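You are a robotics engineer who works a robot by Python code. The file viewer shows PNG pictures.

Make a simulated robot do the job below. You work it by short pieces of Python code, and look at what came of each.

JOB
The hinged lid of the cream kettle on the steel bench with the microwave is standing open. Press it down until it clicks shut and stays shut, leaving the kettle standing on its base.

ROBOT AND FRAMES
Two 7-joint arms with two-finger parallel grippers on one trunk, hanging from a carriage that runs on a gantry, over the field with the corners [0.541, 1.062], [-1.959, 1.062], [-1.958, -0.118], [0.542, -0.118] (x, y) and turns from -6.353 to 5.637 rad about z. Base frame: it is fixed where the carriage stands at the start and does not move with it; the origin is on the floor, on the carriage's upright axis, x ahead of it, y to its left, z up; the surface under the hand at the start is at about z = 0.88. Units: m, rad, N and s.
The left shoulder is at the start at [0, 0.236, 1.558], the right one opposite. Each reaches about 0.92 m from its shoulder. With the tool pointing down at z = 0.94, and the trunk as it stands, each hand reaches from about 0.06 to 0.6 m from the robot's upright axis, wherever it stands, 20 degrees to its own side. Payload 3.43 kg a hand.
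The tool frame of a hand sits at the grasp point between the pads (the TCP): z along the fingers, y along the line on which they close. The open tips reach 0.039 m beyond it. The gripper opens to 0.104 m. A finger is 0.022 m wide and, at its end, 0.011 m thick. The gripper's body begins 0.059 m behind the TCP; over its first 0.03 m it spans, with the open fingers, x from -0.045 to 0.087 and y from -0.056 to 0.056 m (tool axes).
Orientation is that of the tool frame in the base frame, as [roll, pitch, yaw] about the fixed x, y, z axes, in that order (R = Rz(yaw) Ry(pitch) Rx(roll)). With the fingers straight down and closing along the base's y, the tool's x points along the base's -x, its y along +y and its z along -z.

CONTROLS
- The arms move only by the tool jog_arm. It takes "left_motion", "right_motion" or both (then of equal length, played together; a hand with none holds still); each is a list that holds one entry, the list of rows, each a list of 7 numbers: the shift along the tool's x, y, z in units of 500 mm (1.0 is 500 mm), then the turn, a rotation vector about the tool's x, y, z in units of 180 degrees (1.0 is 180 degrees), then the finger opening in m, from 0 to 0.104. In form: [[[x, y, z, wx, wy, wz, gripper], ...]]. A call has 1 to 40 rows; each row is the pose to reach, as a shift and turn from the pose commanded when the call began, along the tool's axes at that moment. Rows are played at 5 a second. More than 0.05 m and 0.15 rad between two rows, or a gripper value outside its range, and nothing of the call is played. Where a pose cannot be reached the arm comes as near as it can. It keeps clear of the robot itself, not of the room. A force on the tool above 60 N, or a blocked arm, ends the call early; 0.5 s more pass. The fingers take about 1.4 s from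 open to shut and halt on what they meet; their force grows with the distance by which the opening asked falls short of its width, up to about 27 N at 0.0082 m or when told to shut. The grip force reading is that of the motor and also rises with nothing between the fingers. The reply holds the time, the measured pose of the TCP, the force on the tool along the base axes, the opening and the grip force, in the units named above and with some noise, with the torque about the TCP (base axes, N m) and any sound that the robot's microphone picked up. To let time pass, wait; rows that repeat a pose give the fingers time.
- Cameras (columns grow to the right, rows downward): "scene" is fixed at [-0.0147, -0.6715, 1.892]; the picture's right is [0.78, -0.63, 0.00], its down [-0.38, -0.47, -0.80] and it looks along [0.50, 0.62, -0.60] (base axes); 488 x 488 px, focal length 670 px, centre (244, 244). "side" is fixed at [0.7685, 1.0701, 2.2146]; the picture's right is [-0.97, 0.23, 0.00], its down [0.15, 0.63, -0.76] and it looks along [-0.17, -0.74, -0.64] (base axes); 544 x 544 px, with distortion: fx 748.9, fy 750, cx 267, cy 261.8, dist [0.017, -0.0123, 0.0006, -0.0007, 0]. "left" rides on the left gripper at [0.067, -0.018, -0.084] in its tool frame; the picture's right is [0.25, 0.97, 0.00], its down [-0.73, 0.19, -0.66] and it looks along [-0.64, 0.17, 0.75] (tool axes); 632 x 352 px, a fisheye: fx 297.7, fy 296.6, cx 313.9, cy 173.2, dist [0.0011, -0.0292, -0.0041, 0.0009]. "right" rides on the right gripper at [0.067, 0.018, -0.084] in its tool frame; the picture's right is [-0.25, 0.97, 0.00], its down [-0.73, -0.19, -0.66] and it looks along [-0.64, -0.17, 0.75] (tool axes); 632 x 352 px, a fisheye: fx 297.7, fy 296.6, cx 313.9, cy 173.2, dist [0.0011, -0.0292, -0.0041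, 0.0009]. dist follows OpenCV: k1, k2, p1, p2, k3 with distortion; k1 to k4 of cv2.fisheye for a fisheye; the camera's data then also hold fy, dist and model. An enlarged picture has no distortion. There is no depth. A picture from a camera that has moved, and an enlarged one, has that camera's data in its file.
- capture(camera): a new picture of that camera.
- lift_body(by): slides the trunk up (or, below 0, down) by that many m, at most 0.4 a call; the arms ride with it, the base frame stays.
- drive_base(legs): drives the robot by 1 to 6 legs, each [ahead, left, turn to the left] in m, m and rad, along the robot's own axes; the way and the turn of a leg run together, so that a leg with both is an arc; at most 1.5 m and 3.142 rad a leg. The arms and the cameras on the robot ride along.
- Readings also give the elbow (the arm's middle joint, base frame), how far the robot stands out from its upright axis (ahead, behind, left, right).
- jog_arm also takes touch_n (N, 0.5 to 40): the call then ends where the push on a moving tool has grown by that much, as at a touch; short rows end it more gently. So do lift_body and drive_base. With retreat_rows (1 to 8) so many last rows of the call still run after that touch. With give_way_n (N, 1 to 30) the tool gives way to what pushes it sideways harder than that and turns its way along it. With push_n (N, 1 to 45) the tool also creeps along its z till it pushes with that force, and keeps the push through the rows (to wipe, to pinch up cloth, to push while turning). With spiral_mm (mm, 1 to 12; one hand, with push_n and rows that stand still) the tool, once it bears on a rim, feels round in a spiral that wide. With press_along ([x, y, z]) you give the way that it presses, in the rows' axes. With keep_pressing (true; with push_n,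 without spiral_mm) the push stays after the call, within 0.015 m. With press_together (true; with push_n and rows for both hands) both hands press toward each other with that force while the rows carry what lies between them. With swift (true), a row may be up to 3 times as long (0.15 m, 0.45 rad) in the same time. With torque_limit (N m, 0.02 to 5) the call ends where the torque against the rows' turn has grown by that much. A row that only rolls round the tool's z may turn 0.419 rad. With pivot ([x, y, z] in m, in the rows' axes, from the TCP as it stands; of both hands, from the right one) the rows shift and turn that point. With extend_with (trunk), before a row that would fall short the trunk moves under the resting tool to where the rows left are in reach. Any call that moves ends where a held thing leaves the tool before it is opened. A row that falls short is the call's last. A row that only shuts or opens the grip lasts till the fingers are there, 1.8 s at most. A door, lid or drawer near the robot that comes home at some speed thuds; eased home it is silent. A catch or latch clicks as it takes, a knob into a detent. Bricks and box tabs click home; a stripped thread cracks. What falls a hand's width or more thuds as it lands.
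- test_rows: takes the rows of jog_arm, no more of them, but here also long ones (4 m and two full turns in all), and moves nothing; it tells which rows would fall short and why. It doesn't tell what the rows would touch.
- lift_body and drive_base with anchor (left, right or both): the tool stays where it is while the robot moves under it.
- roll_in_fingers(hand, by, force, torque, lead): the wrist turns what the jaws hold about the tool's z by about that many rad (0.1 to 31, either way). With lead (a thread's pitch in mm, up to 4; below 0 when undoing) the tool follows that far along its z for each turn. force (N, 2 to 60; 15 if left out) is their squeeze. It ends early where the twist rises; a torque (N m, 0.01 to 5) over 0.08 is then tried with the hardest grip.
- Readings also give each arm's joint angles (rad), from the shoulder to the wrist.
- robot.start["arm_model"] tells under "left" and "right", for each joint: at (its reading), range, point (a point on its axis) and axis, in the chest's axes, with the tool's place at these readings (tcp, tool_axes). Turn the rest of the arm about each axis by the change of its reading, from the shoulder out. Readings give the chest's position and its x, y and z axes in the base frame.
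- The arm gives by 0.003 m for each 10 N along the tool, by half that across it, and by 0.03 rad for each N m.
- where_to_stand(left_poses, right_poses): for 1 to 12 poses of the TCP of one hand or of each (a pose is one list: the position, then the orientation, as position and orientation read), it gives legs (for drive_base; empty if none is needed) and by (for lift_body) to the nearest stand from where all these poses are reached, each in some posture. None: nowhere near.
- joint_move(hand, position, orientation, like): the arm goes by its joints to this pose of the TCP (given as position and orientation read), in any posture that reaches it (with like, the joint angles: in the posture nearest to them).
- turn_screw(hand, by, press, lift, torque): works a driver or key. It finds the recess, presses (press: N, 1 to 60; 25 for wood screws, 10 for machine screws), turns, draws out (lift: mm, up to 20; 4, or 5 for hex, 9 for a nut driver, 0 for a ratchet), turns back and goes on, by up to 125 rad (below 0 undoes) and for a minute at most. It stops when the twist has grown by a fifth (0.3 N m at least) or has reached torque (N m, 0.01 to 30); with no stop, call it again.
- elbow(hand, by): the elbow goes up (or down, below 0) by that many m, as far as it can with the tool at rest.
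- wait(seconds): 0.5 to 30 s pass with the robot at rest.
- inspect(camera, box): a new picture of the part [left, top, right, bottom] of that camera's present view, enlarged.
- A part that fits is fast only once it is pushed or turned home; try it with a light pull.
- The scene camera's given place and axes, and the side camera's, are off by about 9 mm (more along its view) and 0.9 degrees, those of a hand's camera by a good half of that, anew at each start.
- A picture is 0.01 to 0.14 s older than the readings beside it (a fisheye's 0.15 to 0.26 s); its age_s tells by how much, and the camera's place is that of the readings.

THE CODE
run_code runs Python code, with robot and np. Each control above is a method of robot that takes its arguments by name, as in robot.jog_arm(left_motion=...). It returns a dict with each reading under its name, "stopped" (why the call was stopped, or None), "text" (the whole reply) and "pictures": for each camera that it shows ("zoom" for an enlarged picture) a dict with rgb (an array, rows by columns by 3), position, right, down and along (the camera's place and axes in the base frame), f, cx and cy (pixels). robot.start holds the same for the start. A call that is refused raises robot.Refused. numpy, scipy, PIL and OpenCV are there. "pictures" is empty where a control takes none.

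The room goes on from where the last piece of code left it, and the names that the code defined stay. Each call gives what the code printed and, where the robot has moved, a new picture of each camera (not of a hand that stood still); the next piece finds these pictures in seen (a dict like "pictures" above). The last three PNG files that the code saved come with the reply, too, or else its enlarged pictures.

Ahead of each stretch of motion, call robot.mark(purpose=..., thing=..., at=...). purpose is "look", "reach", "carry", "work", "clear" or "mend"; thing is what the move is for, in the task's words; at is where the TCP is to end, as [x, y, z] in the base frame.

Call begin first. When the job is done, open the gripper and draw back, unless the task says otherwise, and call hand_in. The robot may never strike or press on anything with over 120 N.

Request:
begin()

```text
The code runs in /workdir/runs/start0.
time_s: 0.0
left_position: [0.6203, 0.2175, 1.3049]
left_orientation: [-3.141, 0.001, -3.141]
left_force: [0.2, -0.4, 0.8]
left_moment: [-0.02, -0.05, -0.01]
left_width: 0.104
left_finger_force: 0.2
left_joint angles: [-0.03, 0.874, -0.021, 1.206, 1.847, 2.861, 1.876]
left_elbow: [0.2724, 0.2279, 1.3744]
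right_position: [0.3459, -0.2078, 1.2819]
right_orientation: [-3.141, 0.0, 3.141]
right_force: [0.0, 0.3, 0.4]
right_moment: [0.03, 0.01, 0.0]
right_width: 0.1038
right_finger_force: 0.1
right_joint angles: [-0.08, -0.929, 1.559, 1.431, 1.847, 2.861, 1.927]
right_elbow: [-0.0031, -0.2359, 1.3534]
trunk travel left (down, up): [-0.571, 0.069]
robot x, y, heading: [-0.0035, -0.0005, 0.001]
stands out: [0.679, 0.206, 0.309, 0.312]
chest position: [0.0008, -0.0011, 1.5575]
chest axes: [[1.0, 0.0, 0.0], [0.0, 1.0, 0.0], [0.0, 0.0, 1.0]]
at 0 s; pictures: scene, right, left, side
```

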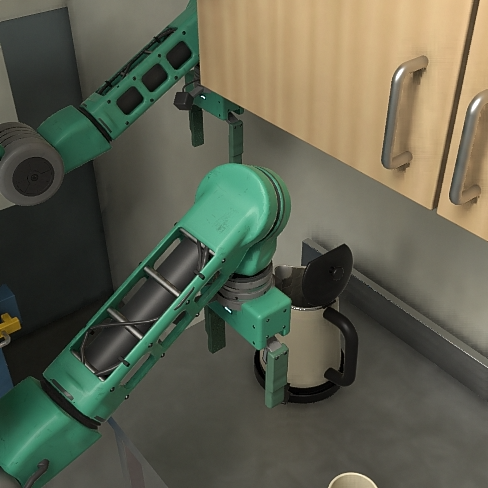

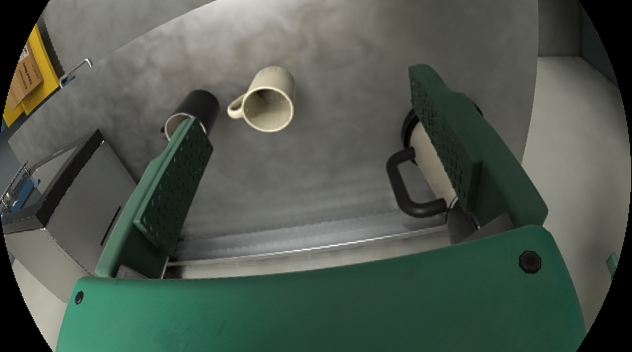

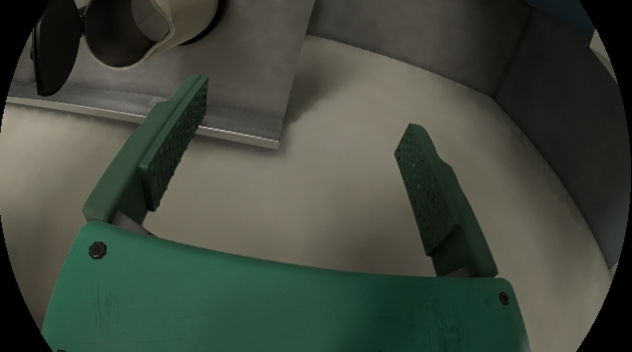

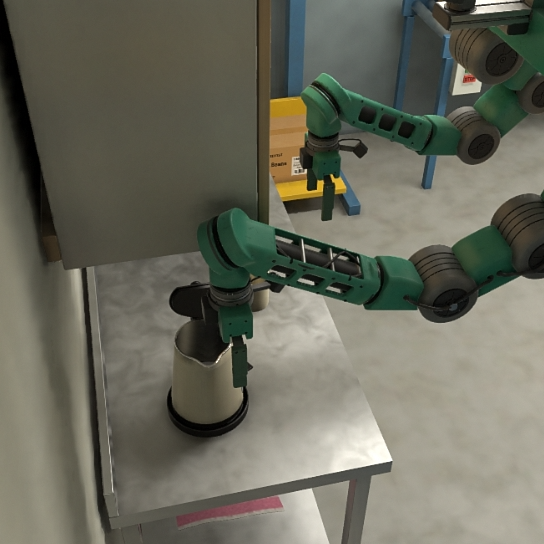

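```python
from PIL import Image
print(robot.start.keys())
print(robot.start['arm_model'])
for k,p in robot.start['pictures'].items():
    print(k,{a:b for a,b in p.items() if a!='rgb'})
z1=robot.inspect(camera='scene',box=[230,230,410,410])
z2=robot.inspect(camera='side',box=[130,270,300,440])
z3=robot.inspect(camera='left',box=[10,0,250,134])
for z in (z1,z2,z3):
    print({a:b for a,b in z['pictures']['zoom'].items() if a!='rgb'}, z['pictures']['zoom']['rgb'].shape)
```

```text
dict_keys(['stopped', 'text', 'time_s', 'left_position', 'left_orientation', 'left_force', 'left_moment', 'left_width', 'left_finger_force', 'left_joint angles', 'left_elbow', 'right_position', 'right_orientation', 'right_force', 'right_moment', 'right_width', 'right_finger_force', 'right_joint angles', 'right_elbow', 'trunk travel left (down, up)', 'robot x, y, heading', 'stands out', 'chest position', 'chest axes', 'pictures', 'arm_model'])
{'left': {'at': [-0.02932, 0.87458, -0.02112, 1.2069, 1.84691, 2.8599, 1.87623], 'range': [[-1.8675, 1.8675], [-1.15192, 2.16421], [-0.45379, 1.65806], [0.03491, 2.56563], [-2.86234, 2.86234], [-2.86234, 2.86234], [-3.00197, 3.00197]], 'point': [[0.0, 0.2359, 0.1028], [0.0, 0.2359, 0.0], [0.124, 0.2323, -0.1037], [0.2705, 0.228, -0.1817], [0.3944, 0.2243, -0.1582], [0.6203, 0.2177, -0.0378], [0.6203, 0.2177, -0.1078]], 'axis': [[0.0, 0.0, 1.0], [-0.0294, -0.9996, 0.0], [-0.0294, -0.9996, 0.0], [-0.0294, -0.9996, 0.0], [-0.8822, 0.0259, -0.4702], [-0.8259, 0.2605, 0.5001], [-0.0001, -0.0001, 1.0]], 'slides': [False, False, False, False, False, False, False], 'tcp': [0.6204, 0.2177, -0.2522], 'tool_axes': [[-1.0, 0.0001, -0.0001], [0.0001, 1.0, 0.0001], [0.0001, 0.0001, -1.0]]}, 'right': {'at': [-0.07976, -0.92869, 1.5584, 1.43047, 1.84691, 2.8599, 1.92667],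 'range': [[-1.8675, 1.8675], [-1.15192, 2.16421], [-0.45379, 1.65806], [0.03491, 2.56563], [-2.86234, 2.86234], [-2.86234, 2.86234], [-3.00197, 3.00197]], 'point': [[0.0, -0.2359, 0.1028], [0.0, -0.2359, 0.0], [-0.1291, -0.2462, -0.0968], [-0.0039, -0.2362, -0.2054], [0.1197, -0.2264, -0.1818], [0.345, -0.2084, -0.0614], [0.345, -0.2084, -0.1314]], 'axis': [[0.0, 0.0, -1.0], [0.0796, -0.9968, 0.0], [0.0796, -0.9968, 0.0], [0.0796, -0.9968, 0.0], [0.8797, 0.0702, 0.4703], [0.8118, 0.3017, -0.5], [0.0002, 0.0, -1.0]], 'slides': [False, False, False, False, False, False, False], 'tcp': [0.345, -0.2084, -0.2759], 'tool_axes': [[-1.0, 0.0, -0.0001], [0.0, 1.0, 0.0], [0.0002, 0.0, -1.0]]}}
scene {'position': array([-0.0147, -0.6715,  1.892 ]), 'right': array([ 0.7758, -0.631 ,  0.    ]), 'down': array([-0.3814, -0.4689, -0.7966]), 'along': array([ 0.5027,  0.618 , -0.6044]), 'f': 670.4, 'cx': 244.0, 'cy': 244.0, 'age_s': 0.095}
right {'position': array([ 0.2791, -0.1897,  1.366 ]), 'right': array([2.520e-01, 9.677e-01, 6.000e-04]), 'down': array([ 0.7292, -0.1903,  0.6572]), 'along': array([ 0.6362, -0.1652, -0.7537]), 'f': 297.7, 'cx': 313.9, 'cy': 173.2, 'fy': 296.6, 'dist': array([ 0.0011, -0.0292, -0.0041,  0.0009]), 'model': 'fisheye', 'age_s': 0.203}
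left {'position': array([0.5539, 0.1997, 1.3893]), 'right': array([-0.2517,  0.9678,  0.001 ]), 'down': array([0.7295, 0.189 , 0.6574]), 'along': array([ 0.6359,  0.1662, -0.7536]), 'f': 297.7, 'cx': 313.9, 'cy': 173.2, 'fy': 296.6, 'dist': array([ 0.0011, -0.0292, -0.0041,  0.0009]), 'model': 'fisheye', 'age_s': 0.23}
side {'position': array([0.7685, 1.0701, 2.2146]), 'right': array([-0.9738,  0.2273,  0.    ]), 'down': array([ 0.1466,  0.628 , -0.7643]), 'along': array([-0.1737, -0.7443, -0.6449]), 'f': 748.9, 'cx': 267.0, 'cy': 261.8, 'fy': 750.0, 'dist': array([ 0.017 , -0.0123,  0.0006, -0.0007,  0.    ]), 'model': 'radial', 'age_s': 0.047}
{'position': array([-0.0147, -0.6715,  1.892 ]), 'right': array([ 0.7758, -0.631 ,  0.    ]), 'down': array([-0.3814, -0.4689, -0.7966]), 'along': array([ 0.5027,  0.618 , -0.6044]), 'f': 1817.5, 'cx': 38.0, 'cy': 38.0, 'age_s': 0.095} (488, 488, 3)
{'position': array([0.7685, 1.0701, 2.2146]), 'right': array([-0.9738,  0.2273,  0.    ]), 'down': array([ 0.1466,  0.628 , -0.7643]), 'along': array([-0.1737, -0.7443, -0.6449]), 'f': 2397.6, 'cx': 438.2, 'cy': -25.6, 'age_s': 0.047} (544, 544, 3)
{'position': array([0.5539, 0.1997, 1.3893]), 'right': array([-0.2517,  0.9678,  0.001 ]), 'down': array([0.7295, 0.189 , 0.6574]), 'along': array([ 0.6359,  0.1662, -0.7536]), 'f': 314.5, 'cx': 674.4, 'cy': 674.4, 'age_s': 0.23} (632, 632, 3)
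at 0 s; pictures: 002_zoom.png, 003_zoom.png, 004_zoom.png
```

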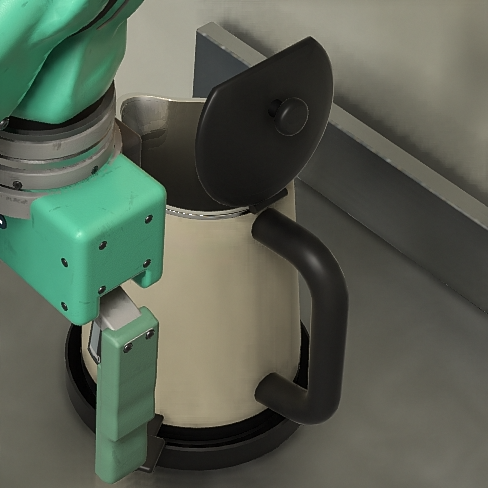

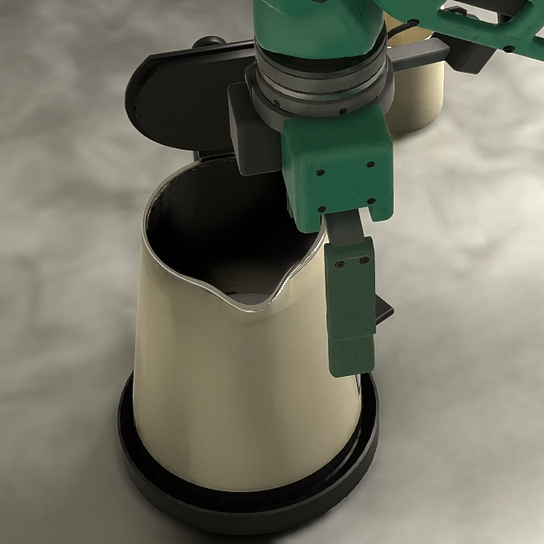

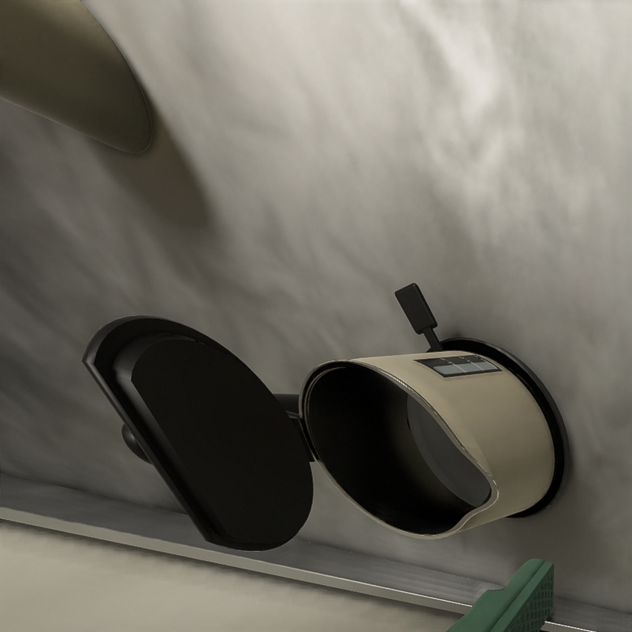

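```python
import cv2
Z1,Z2,Z3=[z['pictures']['zoom'] for z in (z1,z2,z3)]
def ray(p,u,v):
    f=p['f'];fy=p.get('fy',f)
    K=np.array([[f,0,p['cx']],[0,fy,p['cy']],[0,0,1.]])
    pt=np.array([[[u,v]]],float)
    if p.get('model')=='fisheye': x,y=cv2.fisheye.undistortPoints(pt,K,np.array(p['dist']))[0,0]
    elif 'dist' in p: x,y=cv2.undistortPoints(pt,K,np.array(p['dist']))[0,0]
    else: x,y=(u-p['cx'])/f,(v-p['cy'])/fy
    d=x*np.array(p['right'])+y*np.array(p['down'])+np.array(p['along'])
    return np.array(p['position']),d/np.linalg.norm(d)
def proj(p,P):
    P=np.atleast_2d(np.array(P,float))-p['position']
    C=np.stack([P@p['right'],P@p['down'],P@p['along']],1)
    f=p['f'];fy=p.get('fy',f)
    K=np.array([[f,0,p['cx']],[0,fy,p['cy']],[0,0,1.]])
    if p.get('model')=='fisheye': return cv2.fisheye.projectPoints(C[None],np.zeros(3),np.zeros(3),K,np.array(p['dist']))[0][0]
    return cv2.projectPoints(C,np.zeros(3),np.zeros(3),K,np.array(p.get('dist',np.zeros(5))))[0][:,0]
def tri(obs):
    A=np.zeros((3,3));b=np.zeros(3);rs=[]
    for p,u,v in obs:
        o,d=ray(p,u,v);M=np.eye(3)-np.outer(d,d);A+=M;b+=M@o;rs.append((o,M))
    X=np.linalg.solve(A,b)
    return X.round(4),[round(float(np.linalg.norm(M@(X-o))),4) for o,M in rs]
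def onz(p,u,v,z):
    o,d=ray(p,u,v);return (o+d*(z-o[2])/d[2]).round(4)
print('corner +x',tri([(Z1,311,37),(Z2,150,57),(Z3,207,543)]))
print('corner -x',tri([(Z1,213,88),(Z3,83,360)]))
print('spout',tri([(Z1,125,100),(Z2,255,310),(Z3,497,495)]))
print('hinge +x end',tri([(Z1,286,190),(Z2,196,155),(Z3,312,461)]))
print('hinge -x end',tri([(Z1,251,211),(Z3,297,419)]))
print('knob',tri([(Z1,292,116),(Z2,209,45),(Z3,135,440)]))
print('switch',tri([(Z1,153,458),(Z2,385,310),(Z3,414,305)]))
a=robot.inspect(camera='scene',box=[285,235,370,320])['pictures']['zoom']
b=robot.inspect(camera='side',box=[160,275,255,370])['pictures']['zoom']
c=robot.inspect(camera='right',box=[370,90,540,260])['pictures']['zoom']
```

```text
corner +x (array([ 0.6933, -0.0673,  1.1935]), [0.0062, 0.0039, 0.0064])
corner -x (array([ 0.6124, -0.0637,  1.1913]), [0.0055, 0.0055])
spout (array([0.6535, 0.0618, 1.0851]), [0.0055, 0.0043, 0.0061])
hinge +x end (array([ 0.6679, -0.0806,  1.0876]), [0.0073, 0.0038, 0.0081])
hinge -x end (array([ 0.6415, -0.0776,  1.0826]), [0.0056, 0.0056])
knob (array([ 0.6507, -0.0965,  1.1702]), [0.0052, 0.0026, 0.0059])
switch (array([ 0.5508, -0.0793,  0.9078]), [0.0141, 0.0109, 0.0076])
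at 0 s; pictures: 005_zoom.png, 006_zoom.png, 007_zoom.png
```

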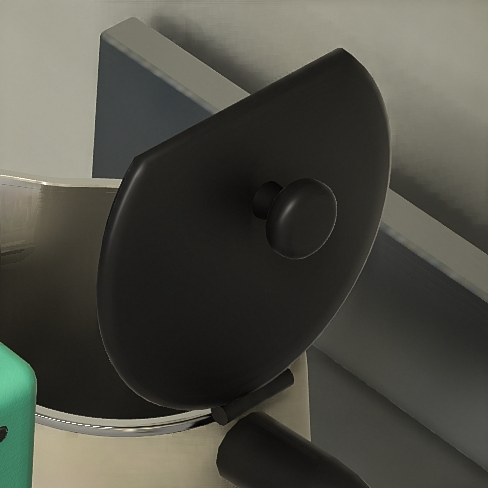

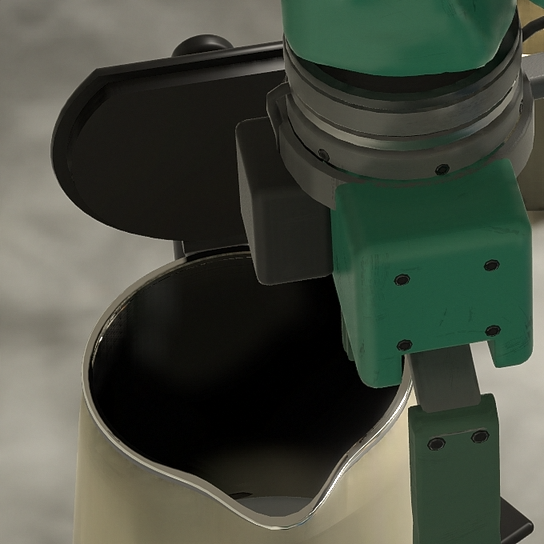

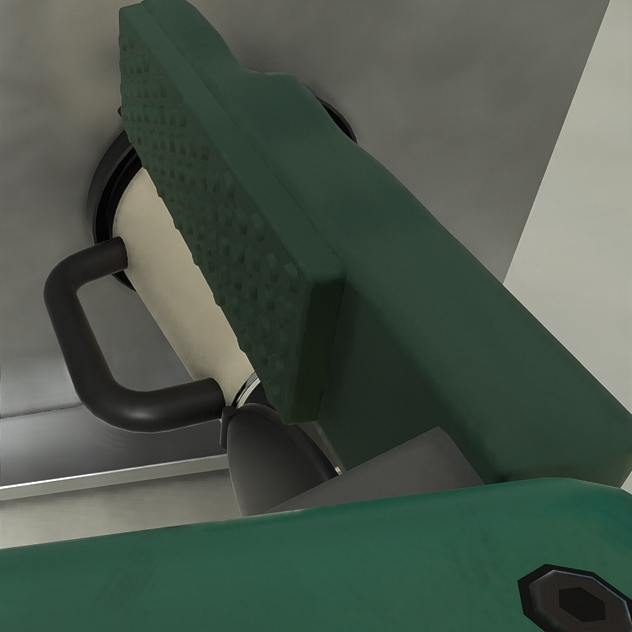

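```python
P0=robot.start['pictures'];S=P0['scene'];D=P0['side'];L=P0['left'];Rr=P0['right']
o,d=ray(S,200,83)
o2,d2=ray(D,271,10);_,d3=ray(D,268,215)
n=np.cross(d2,d3);t=((o2-o)@n)/(d@n);C=o+t*d;print('cab corner',C, proj(D,C))
print('door bottom',onz(S,432,209,C[2]),onz(S,487,236,C[2]))
print('side bottom',onz(D,64,268,C[2]),onz(D,198,252,C[2]))
print('bench', [onz(D,u,v,0.88) for u,v in [(391,462),(118,514),(280,205)]])
print('backsplash top',tri([(S,307,240),(D,109,491)]))
print('mug',tri([(S,352,487),(Rr,268,109)]))
print('rim',[onz(b,u,v,1.085) for u,v in [(83,370),(130,460),(280,528),(400,400),(200,256),(120,295)]])
print('rim L',[onz(Z3,u,v,1.085) for u,v in [(301,405),(335,361),(400,382),(465,460),(497,495),(420,537),(350,505)]])
print('handle',tri([(Z1,263,225),(c,215,397)]),tri([(Z1,265,390),(c,122,255)]))
e=robot.inspect(camera='scene',box=[150,0,488,338])
e=robot.inspect(camera='side',box=[0,100,320,420])
e=robot.inspect(camera='side',box=[280,60,450,230])
```

```text
cab corner [0.54698422 0.12653274 1.46499024] [[267.75712564 229.8779196 ]]
door bottom [ 0.5469 -0.3183  1.465 ] [ 0.5512 -0.3881  1.465 ]
side bottom [0.8733 0.1484 1.465 ] [0.6671 0.1569 1.465 ]
bench [array([0.3034, 0.2217, 0.88  ]), array([0.87  , 0.2127, 0.88  ]), array([ 0.3099, -0.7213,  0.88  ])]
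backsplash top (array([0.8813, 0.2053, 0.9561]), [0.005, 0.005])
mug (array([ 0.4816, -0.3139,  0.9677]), [0.009, 0.009])
rim [array([ 0.7087, -0.033 ,  1.085 ]), array([0.6984, 0.0148, 1.085 ]), array([0.6519, 0.0586, 1.085 ]), array([0.5994, 0.0078, 1.085 ]), array([ 0.6581, -0.0816,  1.085 ]), array([ 0.6901, -0.068 ,  1.085 ])]
rim L [array([ 0.6254, -0.0646,  1.085 ]), array([ 0.5929, -0.0305,  1.085 ]), array([0.5934, 0.0094, 1.085 ]), array([0.6314, 0.0461, 1.085 ]), array([0.6514, 0.0683, 1.085 ]), array([ 0.706 , -0.0046,  1.085 ]), array([ 0.6918, -0.0566,  1.085 ])]
handle (array([ 0.6785, -0.0623,  1.0421]), [0.0004, 0.0004]) (array([ 0.6802, -0.0789,  0.8894]), [0.0001, 0.0001])
at 0 s; pictures: 008_zoom.png, 009_zoom.png, 010_zoom.png
```

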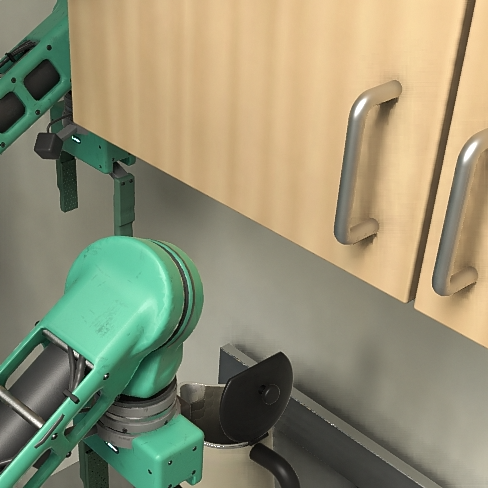

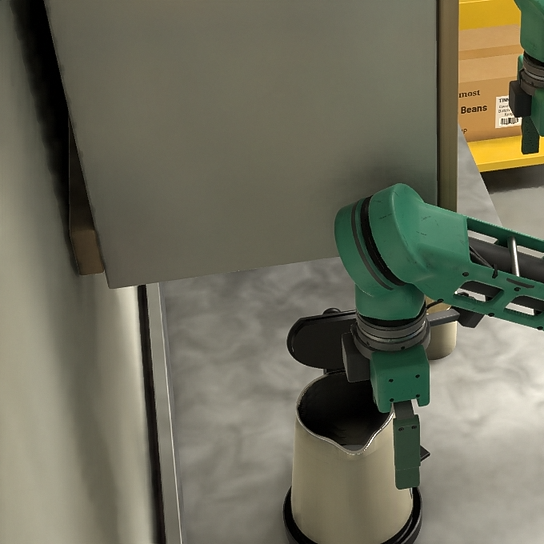

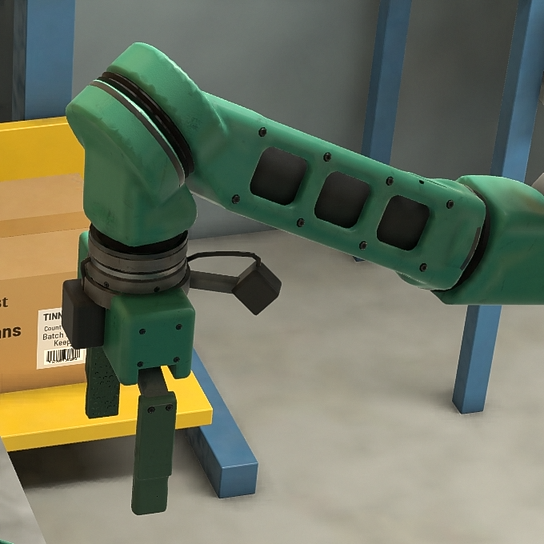

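```python
from scipy.spatial.transform import Rotation as Rot, Slerp
def Rof(r,h='right'): return Rot.from_euler('xyz',r[h+'_orientation'])
def mkrows(p0,R0,poses,g):
    gs=g if hasattr(g,'__len__') else [g]*len(poses)
    return [[[*map(float,R0.inv().apply(np.array(p)-p0)/0.5),*map(float,(R0.inv()*R).as_rotvec()/np.pi),float(gg)] for (p,R),gg in zip(poses,gs)]]
Rdown=Rot.from_matrix(np.diag([-1.,1,-1]))
Rw=Rot.from_euler('z',25,degrees=True)*Rot.from_euler('y',-45,degrees=True)*Rdown
print(Rw.as_matrix().round(3))
zt=Rw.as_matrix()[:,2]
tip0=np.array([0.620,-0.128,1.175]);pA=tip0-0.039*zt
p0=np.array(robot.start['right_position']);R0=Rof(robot.start)
N=13
s=np.arange(1,N+1)/N;s=s*s*(3-2*s)
sl=Slerp([0,1],Rot.concatenate([R0,Rw]))
poses=[(p0+(pA-p0)*k,sl(k)) for k in s]
rowsA=mkrows(p0,R0,poses,0.0)
for p,R in poses: print(p.round(3),(p-0.2145*R.as_matrix()[:,2]).round(3))
print(robot.test_rows(right_motion=rowsA)['text'])
print(robot.test_rows(right_motion=mkrows(p0,R0,[(pA,Rw),(np.array([0.62,-0.03,1.16])-0.039*zt,Rw),(np.array([0.62,0.005,1.09])-0.039*zt,Rw)],0.0))['text'])
```

```text
[[-0.641 -0.423  0.641]
 [-0.299  0.906  0.299]
 [-0.707  0.    -0.707]]
[ 0.35  -0.207  1.281] [ 0.347 -0.207  1.495]
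[ 0.362 -0.203  1.277] [ 0.351 -0.206  1.491]
[ 0.38  -0.199  1.271] [ 0.357 -0.204  1.484]
[ 0.402 -0.192  1.264] [ 0.365 -0.202  1.475]
[ 0.428 -0.185  1.256] [ 0.375 -0.201  1.463]
[ 0.456 -0.178  1.247] [ 0.386 -0.2    1.448]
[ 0.485 -0.17   1.238] [ 0.398 -0.2    1.432]
[ 0.513 -0.162  1.229] [ 0.412 -0.2    1.414]
[ 0.539 -0.155  1.22 ] [ 0.425 -0.201  1.396]
[ 0.561 -0.149  1.213] [ 0.437 -0.202  1.38 ]
[ 0.579 -0.144  1.208] [ 0.448 -0.203  1.367]
[ 0.591 -0.141  1.204] [ 0.455 -0.204  1.358]
[ 0.595 -0.14   1.203] [ 0.458 -0.204  1.354]
right hand would fall short: row 11, 12, 13 (row 11: joint 5 at its end (1 is at the shoulder); short by 0.017 m and 0.052 rad; another posture of the arm reaches the last pose; with extend_with the robot looks for a place from which the rows are in reach)
right hand would fall short: row 1, 2, 3 (row 1: joint 5 at its end (1 is at the shoulder); short by 0.039 m and 0.122 rad; another posture of the arm reaches the last pose; with extend_with the robot looks for a place from which the rows are in reach)
at 0 s; pictures: scene, side
```

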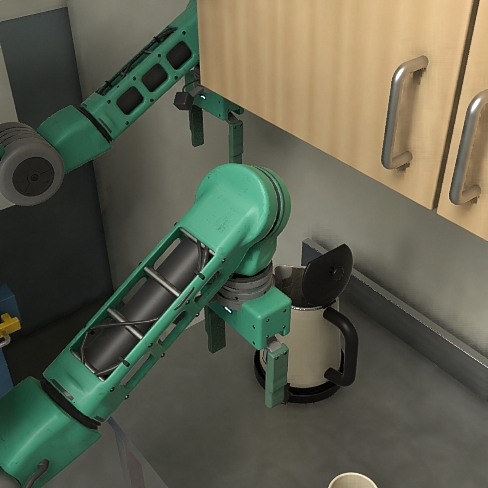

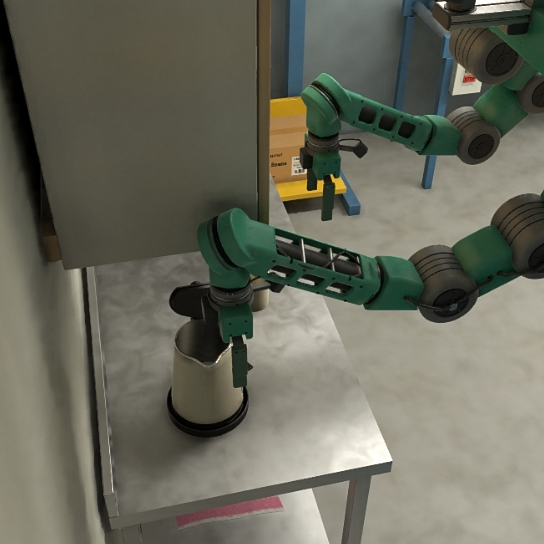

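```python
M=robot.start['arm_model']['right'];chest=np.array(robot.start['chest position'])
def fk(q):
    T=np.eye(4);pts=[];ax=[]
    for i in range(7):
        p=np.array(M['point'][i]);a_=np.array(M['axis'][i]);a_/=np.linalg.norm(a_)
        pts.append(T[:3,:3]@p+T[:3,3]+chest);ax.append(T[:3,:3]@a_)
        R=Rot.from_rotvec(a_*(q[i]-M['at'][i])).as_matrix()
        A=np.eye(4);A[:3,:3]=R;A[:3,3]=p-R@p;T=T@A
    return T[:3,:3]@np.array(M['tcp'])+T[:3,3]+chest,Rot.from_matrix(T[:3,:3]@np.array(M['tool_axes']).T),np.array(pts),np.array(ax)
lo,hi=np.array(M['range']).T
def ik(q,p,R):
    q=np.array(q,float)
    for _ in range(200):
        t,Rc,pts,ax=fk(q)
        e=np.r_[p-t,0.3*(R*Rc.inv()).as_rotvec()]
        if np.linalg.norm(e)<1e-4:break
        J=np.vstack([np.cross(ax,t-pts).T,0.3*ax.T])
        q=np.clip(q+J.T@np.linalg.solve(J@J.T+1e-4*np.eye(6),e)*0.5,lo,hi)
    return q,np.linalg.norm(e)
def RW(tilt,yaw): return Rot.from_euler('z',yaw,degrees=True)*Rot.from_euler('y',-tilt,degrees=True)*Rdown
for tilt,yaw in [(45,10),(45,0),(40,15),(40,5),(35,20),(35,15),(35,10),(30,20),(30,30)]:
    R=RW(tilt,yaw);z=R.as_matrix()[:,2]
    way=[(np.array(t)-0.039*z,R) for t in (tip0,[0.62,-0.03,1.16],[0.62,0.005,1.085])]
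    q=M['at'];sl=Slerp([0,1],Rot.concatenate([R0,R]))
    for k in s:q,e=ik(q,p0+(way[0][0]-p0)*k,sl(k))
    print(tilt,yaw,q.round(2),round(e,4),'wrist',fk(q)[2][5].round(3),'elbow',fk(q)[2][3].round(3))
    for p,_ in way[1:]:
        q,e=ik(q,p,R);print('    ',q.round(2),round(e,4))
    print('   ',robot.test_rows(right_motion=mkrows(p0,R0,way,0.0))['text'][:150])
```

```text
45 10 [-0.17 -0.13  0.56  1.47  2.77  1.32  2.77] 0.0001 wrist [ 0.443 -0.159  1.354] elbow [ 0.081 -0.223  1.266]
     [-0.38 -0.02  0.49  1.38  2.62  1.28  3.  ] 0.0013
     [-0.44  0.29 -0.11  1.53  2.61  1.12  3.  ] 0.0499
    right hand would fall short: row 3 (row 3: joint 7 at its end (1 is at the shoulder); short by 0.063 m and 0.0 rad; another posture of the arm reaches
45 0 [-0.24 -0.08  0.49  1.5   2.57  1.36  3.  ] 0.0022 wrist [ 0.441 -0.128  1.354] elbow [ 0.084 -0.216  1.263]
     [-0.44  0.33 -0.15  1.72  2.41  1.4   3.  ] 0.0564
     [-0.5   0.39 -0.23  1.54  2.4   1.2   3.  ] 0.1223
    right hand would fall short: row 2, 3 (row 2: joint 7 at its end (1 is at the shoulder); short by 0.081 m and 0.0 rad; another posture of the arm reac
40 15 [-0.14 -0.08  0.61  1.4   2.8   1.46  2.6 ] 0.0001 wrist [ 0.463 -0.17   1.369] elbow [ 0.1   -0.223  1.275]
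     [-0.34  0.01  0.56  1.3   2.69  1.39  2.83] 0.0001
     [-0.41  0.08  0.44  1.17  2.71  1.17  3.  ] 0.0001
    every row is in reach
40 5 [-0.2  -0.08  0.59  1.41  2.64  1.46  2.84] 0.0001 wrist [ 0.458 -0.142  1.369] elbow [ 0.099 -0.217  1.274]
     [-0.4   0.14  0.32  1.44  2.51  1.46  3.  ] 0.0096
     [-0.46  0.39 -0.18  1.51  2.52  1.27  3.  ] 0.0628
    right hand would fall short: row 3 (row 3: joint 7 at its end (1 is at the shoulder); short by 0.081 m and 0.0 rad; another posture of the arm reaches
35 20 [-0.12 -0.03  0.65  1.31  2.8   1.59  2.45] 0.0001 wrist [ 0.483 -0.178  1.383] elbow [ 0.12  -0.222  1.286]
     [-0.32  0.06  0.6   1.22  2.72  1.5   2.67] 0.0001
     [-0.38  0.12  0.47  1.1   2.77  1.28  2.82] 0.0001
    every row is in reach
35 15 [-0.15 -0.03  0.64  1.32  2.74  1.58  2.56] 0.0001 wrist [ 0.48  -0.166  1.383] elbow [ 0.118 -0.22   1.285]
     [-0.34  0.06  0.59  1.23  2.66  1.51  2.78] 0.0001
     [-0.4   0.13  0.46  1.1   2.69  1.28  2.94] 0.0001
    every row is in reach
35 10 [-0.17 -0.03  0.63  1.33  2.67  1.58  2.67] 0.0001 wrist [ 0.477 -0.153  1.383] elbow [ 0.117 -0.217  1.284]
     [-0.36  0.07  0.58  1.23  2.59  1.52  2.89] 0.0001
     [-0.43  0.24  0.23  1.25  2.61  1.33  3.  ] 0.0123
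    every row is in reach
30 20 [-0.13  0.03  0.67  1.22  2.73  1.7   2.42] 0.0001 wrist [ 0.501 -0.171  1.395] elbow [ 0.138 -0.219  1.297]
     [-0.32  0.12  0.62  1.14  2.68  1.62  2.63] 0.0001
     [-0.38  0.19  0.48  1.03  2.73  1.39  2.78] 0.0001
    every row is in reach
30 30 [-0.09  0.05  0.69  1.18  2.83  1.73  2.2 ] 0.0001 wrist [ 0.51  -0.191  1.395] elbow [ 0.145 -0.224  1.302]
     [-0.27  0.12  0.64  1.11  2.78  1.62  2.41] 0.0001
     [-0.34  0.18  0.5   1.    2.85  1.39  2.55] 0.0001
    every row is in reach
at 0 s; pictures: scene, side
```

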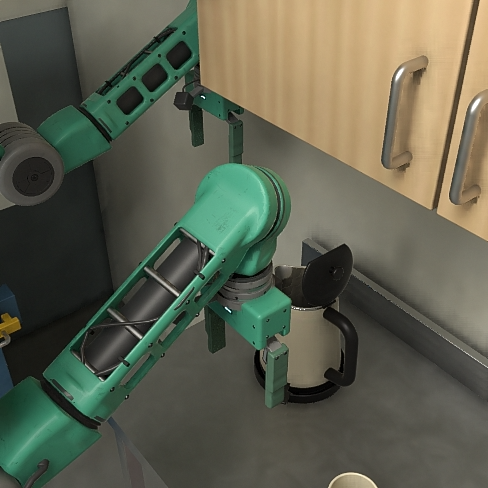

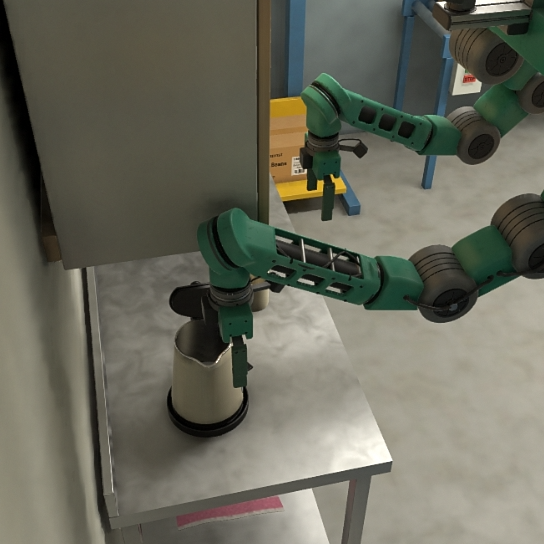

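```python
Rw=RW(36,19);zt=Rw.as_matrix()[:,2]
tip0=np.array([0.617,-0.122,1.167]);pA=tip0-0.039*zt
sl=Slerp([0,1],Rot.concatenate([R0,Rw]))
poses=[(p0+(pA-p0)*k,sl(k)) for k in s]
rowsA=mkrows(p0,R0,poses,0.0)
t=robot.test_rows(right_motion=rowsA)['text'];print(t)
if 'every row' in t:
    robot.mark(purpose='reach',thing='hinged lid of the cream kettle',at=pA.tolist())
    r1=robot.jog_arm(right_motion=rowsA);print(pA);print(r1['text'])
```

```text
every row is in reach
[ 0.59532529 -0.1294632   1.19855166]
time_s: 3.1
left_position: [0.6204, 0.2175, 1.3049]
left_orientation: [-3.141, 0.001, -3.141]
left_force: [-0.2, 0.5, 0.6]
left_moment: [0.05, -0.01, 0.0]
left_width: 0.104
left_finger_force: 0.1
left_joint angles: [-0.03, 0.874, -0.016, 1.204, 1.838, 2.869, 1.868]
left_elbow: [0.2703, 0.2261, 1.3746]
right_position: [0.5931, -0.1314, 1.1991]
right_orientation: [3.137, 0.627, -2.816]
right_force: [1.0, -0.1, -0.2]
right_moment: [0.01, -0.06, 0.01]
right_width: 0.0
right_finger_force: 25.5
right_joint angles: [-0.134, -0.056, 0.639, 1.333, 2.808, 1.545, 2.499]
right_elbow: [0.1096, -0.2191, 1.2793]
right joints allow a turn about the tool's z of: [0.524, -5.411]
trunk travel left (down, up): [-0.571, 0.069]
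robot x, y, heading: [-0.0035, -0.0005, 0.001]
stands out: [0.678, 0.094, 0.309, 0.316]
chest position: [-0.0, -0.0003, 1.5561]
chest axes: [[1.0, 0.0, 0.0001], [0.0, 1.0, 0.0], [-0.0001, 0.0, 1.0]]
at 3 s; pictures: scene, right, side
```

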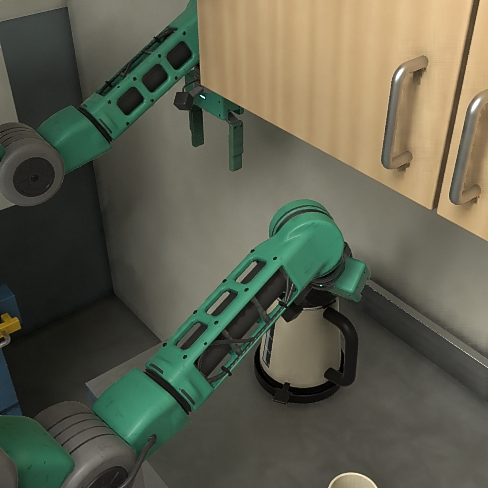

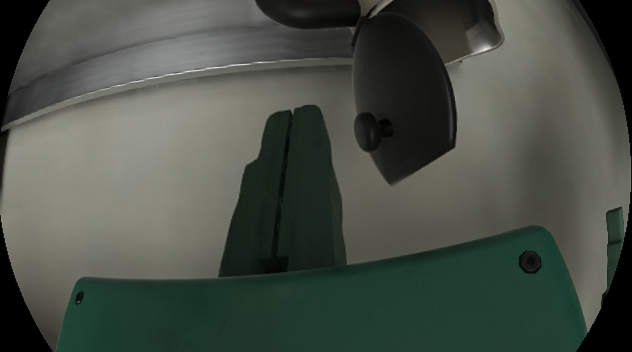

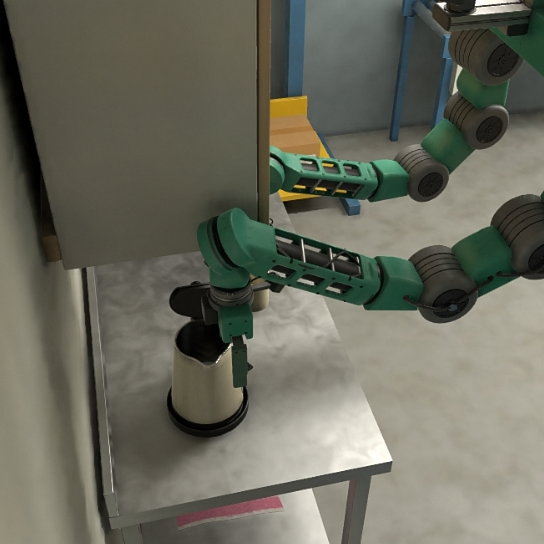

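```python
H=seen['right']
pc=np.array(r1['right_position']);Rc=Rof(r1)
for d_ in (0.039,0.045,0.05,0.055):
    print(d_,proj(H,[pc+Rc.apply([0.011,y,d_]) for y in (-0.011,0,0.011)]).round(0).tolist())
print('corner +x',tri([(H,392,185),(Z3,207,543)]),tri([(H,392,185),(Z1,311,37),(Z2,150,57),(Z3,207,543)]))
print('corner -x',tri([(H,456,147),(Z3,83,360)]),tri([(H,456,147),(Z1,213,88),(Z3,83,360)]))
print('knob',tri([(H,367,132),(Z1,292,116),(Z2,209,45),(Z3,135,440)]))
print('spout',tri([(H,502,42),(Z3,497,495)]))
Y1=robot.inspect(camera='right',box=[260,0,520,210])['pictures']['zoom']
Y2=robot.inspect(camera='left',box=[0,0,220,160])['pictures']['zoom']
Y3=robot.inspect(camera='scene',box=[230,230,410,410])['pictures']['zoom']
```

```text
0.039 [[285.0, 97.0], [308.0, 91.0], [332.0, 86.0]]
0.045 [[286.0, 91.0], [308.0, 86.0], [331.0, 80.0]]
0.05 [[287.0, 87.0], [308.0, 81.0], [331.0, 76.0]]
0.055 [[287.0, 83.0], [309.0, 78.0], [330.0, 73.0]]
corner +x (array([ 0.6897, -0.0601,  1.1932]), [0.0017, 0.0017]) (array([ 0.6925, -0.0646,  1.1946]), [0.0043, 0.0076, 0.004, 0.0057])
corner -x (array([ 0.6074, -0.0572,  1.1935]), [0.0011, 0.0011]) (array([ 0.6109, -0.0606,  1.193 ]), [0.0043, 0.0075, 0.0045])
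knob (array([ 0.6498, -0.0933,  1.1703]), [0.0063, 0.0072, 0.0042, 0.0042])
spout (array([0.6483, 0.0704, 1.0866]), [0.0026, 0.0026])
at 3 s; pictures: 027_zoom.png, 028_zoom.png, 029_zoom.png
```

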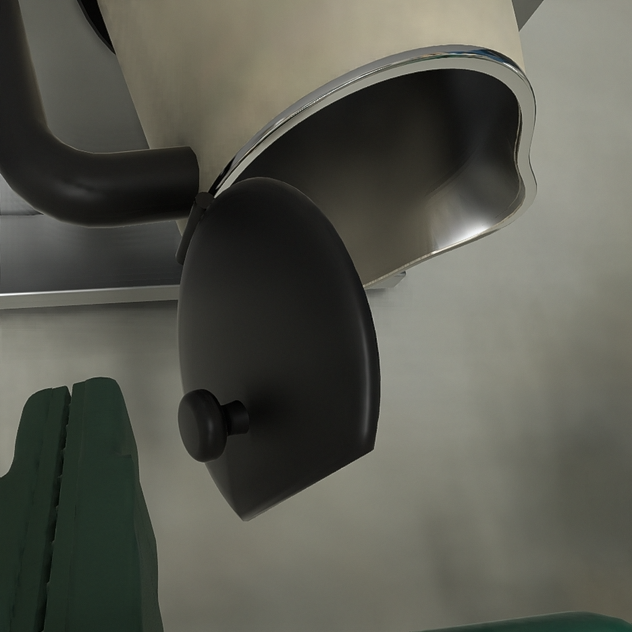

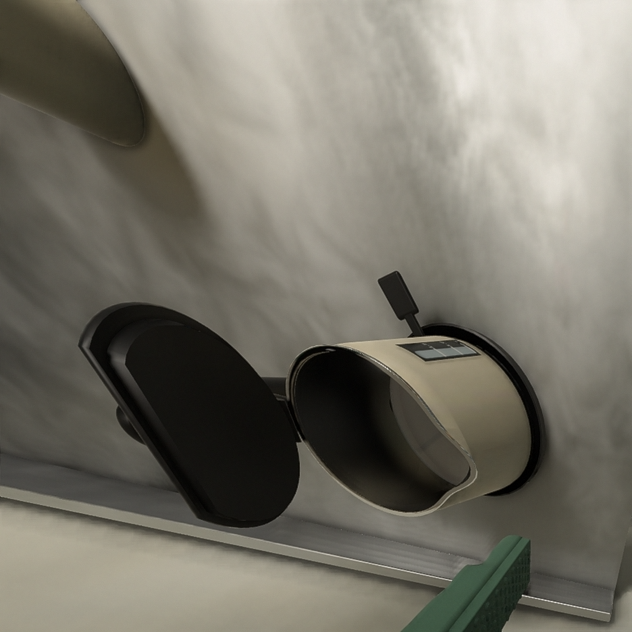

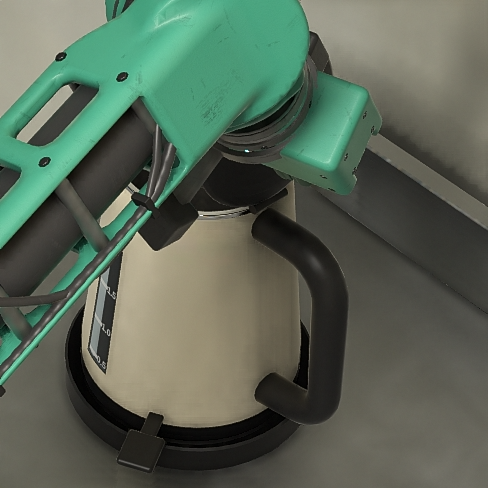

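```python
from scipy.optimize import least_squares
pl=np.array(robot.start['left_position']);Rl=Rof(robot.start,'left')
obsR=[(Rr,p0,R0,[0.011,0.052,0.039],(410,67)),(Rr,p0,R0,[-0.011,0.052,0.039],(413,105)),(Rr,p0,R0,[0.011,-0.052,0.039],(198,118)),(Rr,p0,R0,[-0.011,-0.052,0.039],(213,147)),(H,pc,Rc,[0.011,0,0.039],(293,109))]
obsL=[(L,pl,Rl,[0.011,-0.052,0.039],(208,77)),(L,pl,Rl,[-0.011,-0.052,0.039],(205,113)),(L,pl,Rl,[0.011,0.052,0.039],(410,124)),(L,pl,Rl,[-0.011,0.052,0.039],(395,152))]
def sh(p,R,d): q=dict(p);q['position']=np.array(p['position'])+R.apply(d);return q
dd={}
for nm,obs in (('R',obsR),('L',obsL)):
    f=lambda d:np.concatenate([proj(sh(p,R,d),t+R.apply(x))[0]-uv for p,t,R,x,uv in obs])
    so=least_squares(f,np.zeros(3));dd[nm]=so.x;print(nm,f(np.zeros(3)).round(0),so.x.round(4),so.fun.round(1))
Y1c=sh(Y1,Rc,dd['R']);Z3c=sh(Z3,Rl,dd['L'])
F={'corner+x':[(Y1c,246,521),(Z3c,207,543),(Z1,311,37),(Z2,150,57)],
'corner-x':[(Y1c,375,449),(Z3c,83,360),(Z1,213,88)],
'knob':[(Y1c,203,425),(Z3c,135,440),(Z1,292,116),(Z2,209,45)],
'hinge-x':[(Y1c,204,200),(Z3c,297,419),(Z1,251,211)],
'hinge+x':[(Y1c,182,258),(Z3c,312,461),(Z1,286,190),(Z2,196,155)],
'spout':[(Y1c,535,195),(Z3c,497,495),(Z1,121,104),(Z2,255,310)]}
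for k,v in F.items(): print(k,tri(v[:2]),tri(v))
```

```text
R [  8.   3.   8.   6.   8.   1.  10.   6.  15. -18.] [-0.0008  0.0051 -0.    ] [ -2.9   3.   -1.9   6.1  -1.4   2.7   1.7   6.8   3.7 -16.9]
L [ 1. -8.  1. -3. 11. -6.  9. -0.] [ 0.0063  0.0017 -0.0056] [ 0.1 -0.9  0.4  1.5  0.4 -2.3 -0.9  1.9]
corner+x (array([ 0.6832, -0.0585,  1.1969]), [0.0001, 0.0001]) (array([ 0.69  , -0.0641,  1.1964]), [0.0078, 0.0054, 0.0094, 0.0024])
corner-x (array([ 0.6009, -0.0573,  1.1966]), [0.0001, 0.0001]) (array([ 0.6057, -0.062 ,  1.196 ]), [0.0066, 0.0047, 0.0102])
knob (array([ 0.6391, -0.0864,  1.1733]), [0.0022, 0.0022]) (array([ 0.6471, -0.0924,  1.1723]), [0.0101, 0.0054, 0.0094, 0.0042])
hinge-x (array([ 0.63  , -0.0704,  1.0911]), [0.0011, 0.0011]) (array([ 0.6359, -0.0752,  1.0877]), [0.0063, 0.0059, 0.01])
hinge+x (array([ 0.6572, -0.0713,  1.0922]), [0.0012, 0.0012]) (array([ 0.6645, -0.0775,  1.0903]), [0.0078, 0.0077, 0.0107, 0.0035])
spout (array([0.6414, 0.0715, 1.0894]), [0.0041, 0.0041]) (array([0.6469, 0.0647, 1.0872]), [0.0121, 0.0035, 0.0099, 0.0052])
at 3 s; pictures: none, as the robot has not moved
```

```python
f=lambda d:np.concatenate([proj(sh(p,R,d),t+R.apply(x))[0]-uv for p,t,R,x,uv in obsR[:4]])
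so=least_squares(f,np.zeros(3));dd['R']=so.x;print(so.x.round(4),so.fun.round(1))
Y1c=sh(Y1,Rc,dd['R']);Hc=sh(H,Rc,dd['R'])
def on_toolx(p,u,v,x):
    o,d=ray(p,u,v);o=Rc.inv().apply(o-pc);d=Rc.inv().apply(d);return (o+d*(x-o[0])/d[0]).round(4)
for uv in [(70,384),(30,393),(115,378),(137,455),(160,600),(8,475),(44,630)]: print(uv,on_toolx(Y1c,*uv,0.011))
for k,v in F.items():
    v[0]=(Y1c,)+v[0][1:];print(k,tri(v[:2]),tri(v))
e=robot.inspect(camera='right',box=[190,80,410,300])
e=robot.inspect(camera='side',box=[150,200,310,360])
```

```text
[-0.003   0.0038 -0.0004] [-1.  -2.1  0.1  1.4 -0.9 -1.9  2.2  2.8]
(70, 384) [ 0.011  -0.0013  0.0189]
(30, 393) [ 0.011  -0.0107  0.0191]
(115, 378) [0.011  0.009  0.0168]
(137, 455) [ 0.011   0.0126 -0.0124]
(160, 600) [ 0.011   0.0142 -0.0436]
(8, 475) [ 0.011  -0.0115 -0.0102]
(44, 630) [ 0.011  -0.0011 -0.0454]
corner+x (array([ 0.6837, -0.0592,  1.1977]), [0.0012, 0.0012]) (array([ 0.6901, -0.0644,  1.1969]), [0.0069, 0.0059, 0.009, 0.0017])
corner-x (array([ 0.6016, -0.0579,  1.1975]), [0.0013, 0.0013]) (array([ 0.606 , -0.0625,  1.1967]), [0.0057, 0.0054, 0.0096])
knob (array([ 0.6396, -0.0869,  1.1742]), [0.001, 0.001]) (array([ 0.6472, -0.0927,  1.1729]), [0.0088, 0.0058, 0.0089, 0.0036])
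hinge-x (array([ 0.6309, -0.0707,  1.092 ]), [0.0024, 0.0024]) (array([ 0.6364, -0.0754,  1.0884]), [0.0058, 0.0067, 0.0094])
hinge+x (array([ 0.658 , -0.0716,  1.0932]), [0.0025, 0.0025]) (array([ 0.6649, -0.0776,  1.0909]), [0.0068, 0.0083, 0.0103, 0.0029])
spout (array([0.6423, 0.0713, 1.0904]), [0.0029, 0.0029]) (array([0.6473, 0.0647, 1.0877]), [0.0108, 0.0038, 0.0097, 0.0047])
at 3 s; pictures: 030_zoom.png, 031_zoom.png
```

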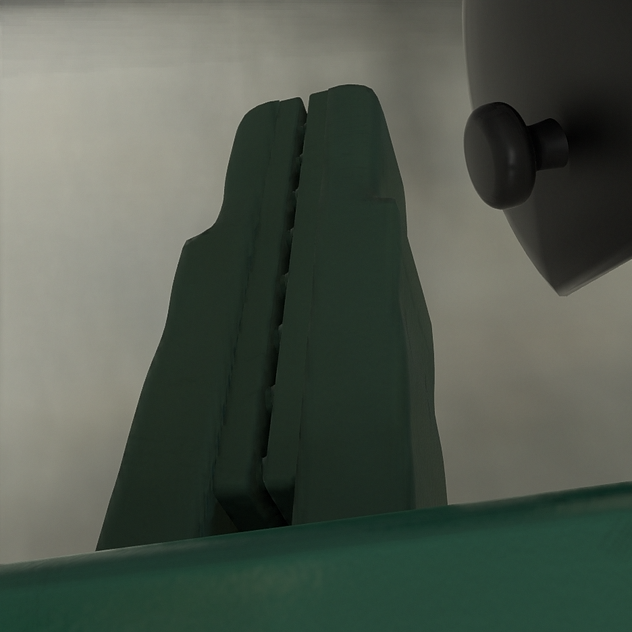

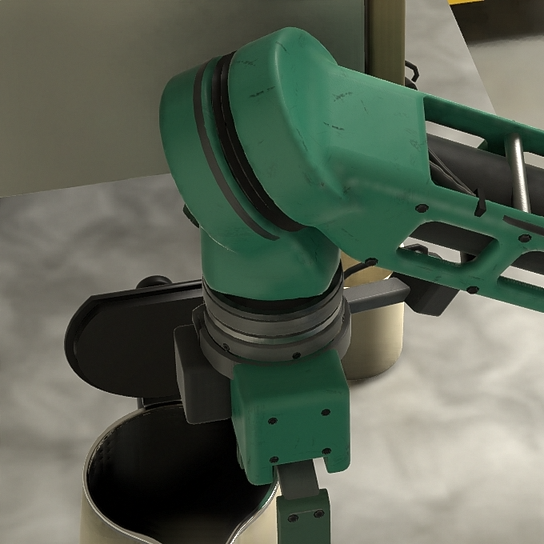

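```python
from scipy.interpolate import CubicSpline
TIP=0.019;hy,hz=-0.073,1.091;rad=0.084;xt=0.614
def arc(a_): a_=np.radians(a_);return np.array([xt,hy+rad*np.cos(a_),hz+rad*np.sin(a_)])
def path(pts,n):
    pts=np.array(pts);l=np.r_[0,np.cumsum(np.linalg.norm(np.diff(pts,axis=0),axis=1))]
    u=np.arange(1,n+1)/n;u=0.5*u+0.5*u*u*(3-2*u)
    return CubicSpline(l/l[-1],pts,bc_type='natural')(u)
tips=path([pA+TIP*zt,arc(102),arc(85),arc(68),arc(50)],11)
print(tips.round(3))
poses=[(t-TIP*zt,Rw) for t in tips];pB=poses[-1][0]
print('wrist-cabinet edge',min(np.hypot(*( (p-0.2145*zt)[[0,2]]-[0.542,1.465])) for p,_ in poses))
rowsB=mkrows(pA,Rw,poses,0.0)
t=robot.test_rows(right_motion=rowsB)['text'];print(t)
if 'every row' in t:
    robot.mark(purpose='work',thing='hinged lid of the cream kettle',at=pB.tolist())
    r2=robot.jog_arm(right_motion=rowsB);print(pB);print(r2['text'])
```

```text
[[ 0.608 -0.12   1.181]
 [ 0.61  -0.112  1.178]
 [ 0.612 -0.102  1.175]
 [ 0.614 -0.09   1.173]
 [ 0.614 -0.078  1.174]
 [ 0.614 -0.065  1.175]
 [ 0.614 -0.052  1.173]
 [ 0.614 -0.041  1.169]
 [ 0.614 -0.032  1.164]
 [ 0.614 -0.024  1.159]
 [ 0.614 -0.019  1.155]]
wrist-cabinet edge 0.11492269818689624
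every row is in reach
[ 0.60344052 -0.02264176  1.17071906]
time_s: 5.7
left_position: [0.6204, 0.2176, 1.3049]
left_orientation: [-3.141, 0.001, -3.141]
left_force: [-0.3, -0.3, -0.5]
left_moment: [0.01, -0.02, -0.02]
left_width: 0.104
left_finger_force: 0.0
left_joint angles: [-0.03, 0.874, -0.016, 1.204, 1.838, 2.869, 1.868]
left_elbow: [0.2703, 0.2261, 1.3746]
right_position: [0.6018, -0.0231, 1.1719]
right_orientation: [3.139, 0.627, -2.816]
right_force: [-0.5, -0.6, -0.4]
right_moment: [0.0, -0.01, 0.01]
right_width: 0.0
right_finger_force: 25.9
right_joint angles: [-0.342, 0.086, 0.548, 1.19, 2.73, 1.414, 2.752]
right_elbow: [0.1322, -0.191, 1.2876]
right joints allow a turn about the tool's z of: [0.175, -5.76]
trunk travel left (down, up): [-0.571, 0.069]
robot x, y, heading: [-0.0035, -0.0005, 0.001]
stands out: [0.678, 0.094, 0.309, 0.326]
chest position: [-0.0, -0.0003, 1.5561]
chest axes: [[1.0, 0.0, 0.0], [0.0, 1.0, 0.0001], [0.0, -0.0001, 1.0]]
heard: click
at 6 s; pictures: scene, right, side
```

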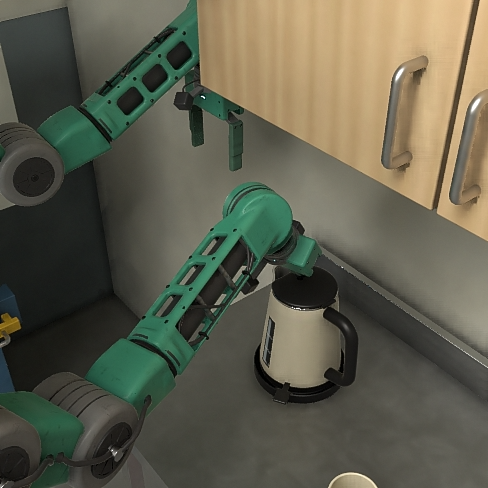

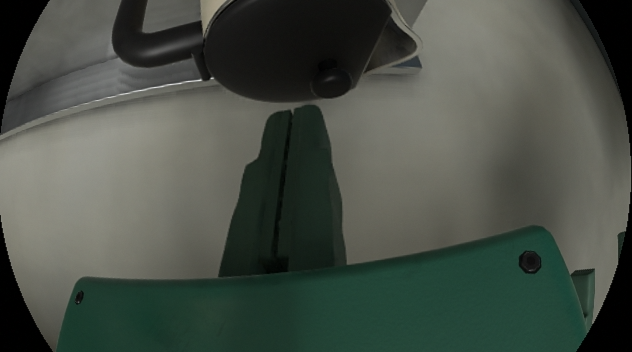

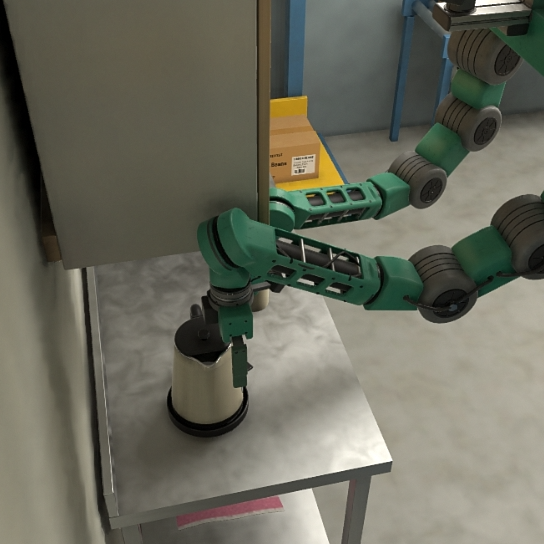

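```python
W1=robot.inspect(camera='scene',box=[262,245,347,330])['pictures']['zoom']
W2=robot.inspect(camera='right',box=[180,0,440,130])['pictures']['zoom']
W3=robot.inspect(camera='left',box=[70,0,190,90])['pictures']['zoom']
```

```text
at 6 s; pictures: 035_zoom.png, 036_zoom.png, 037_zoom.png
```

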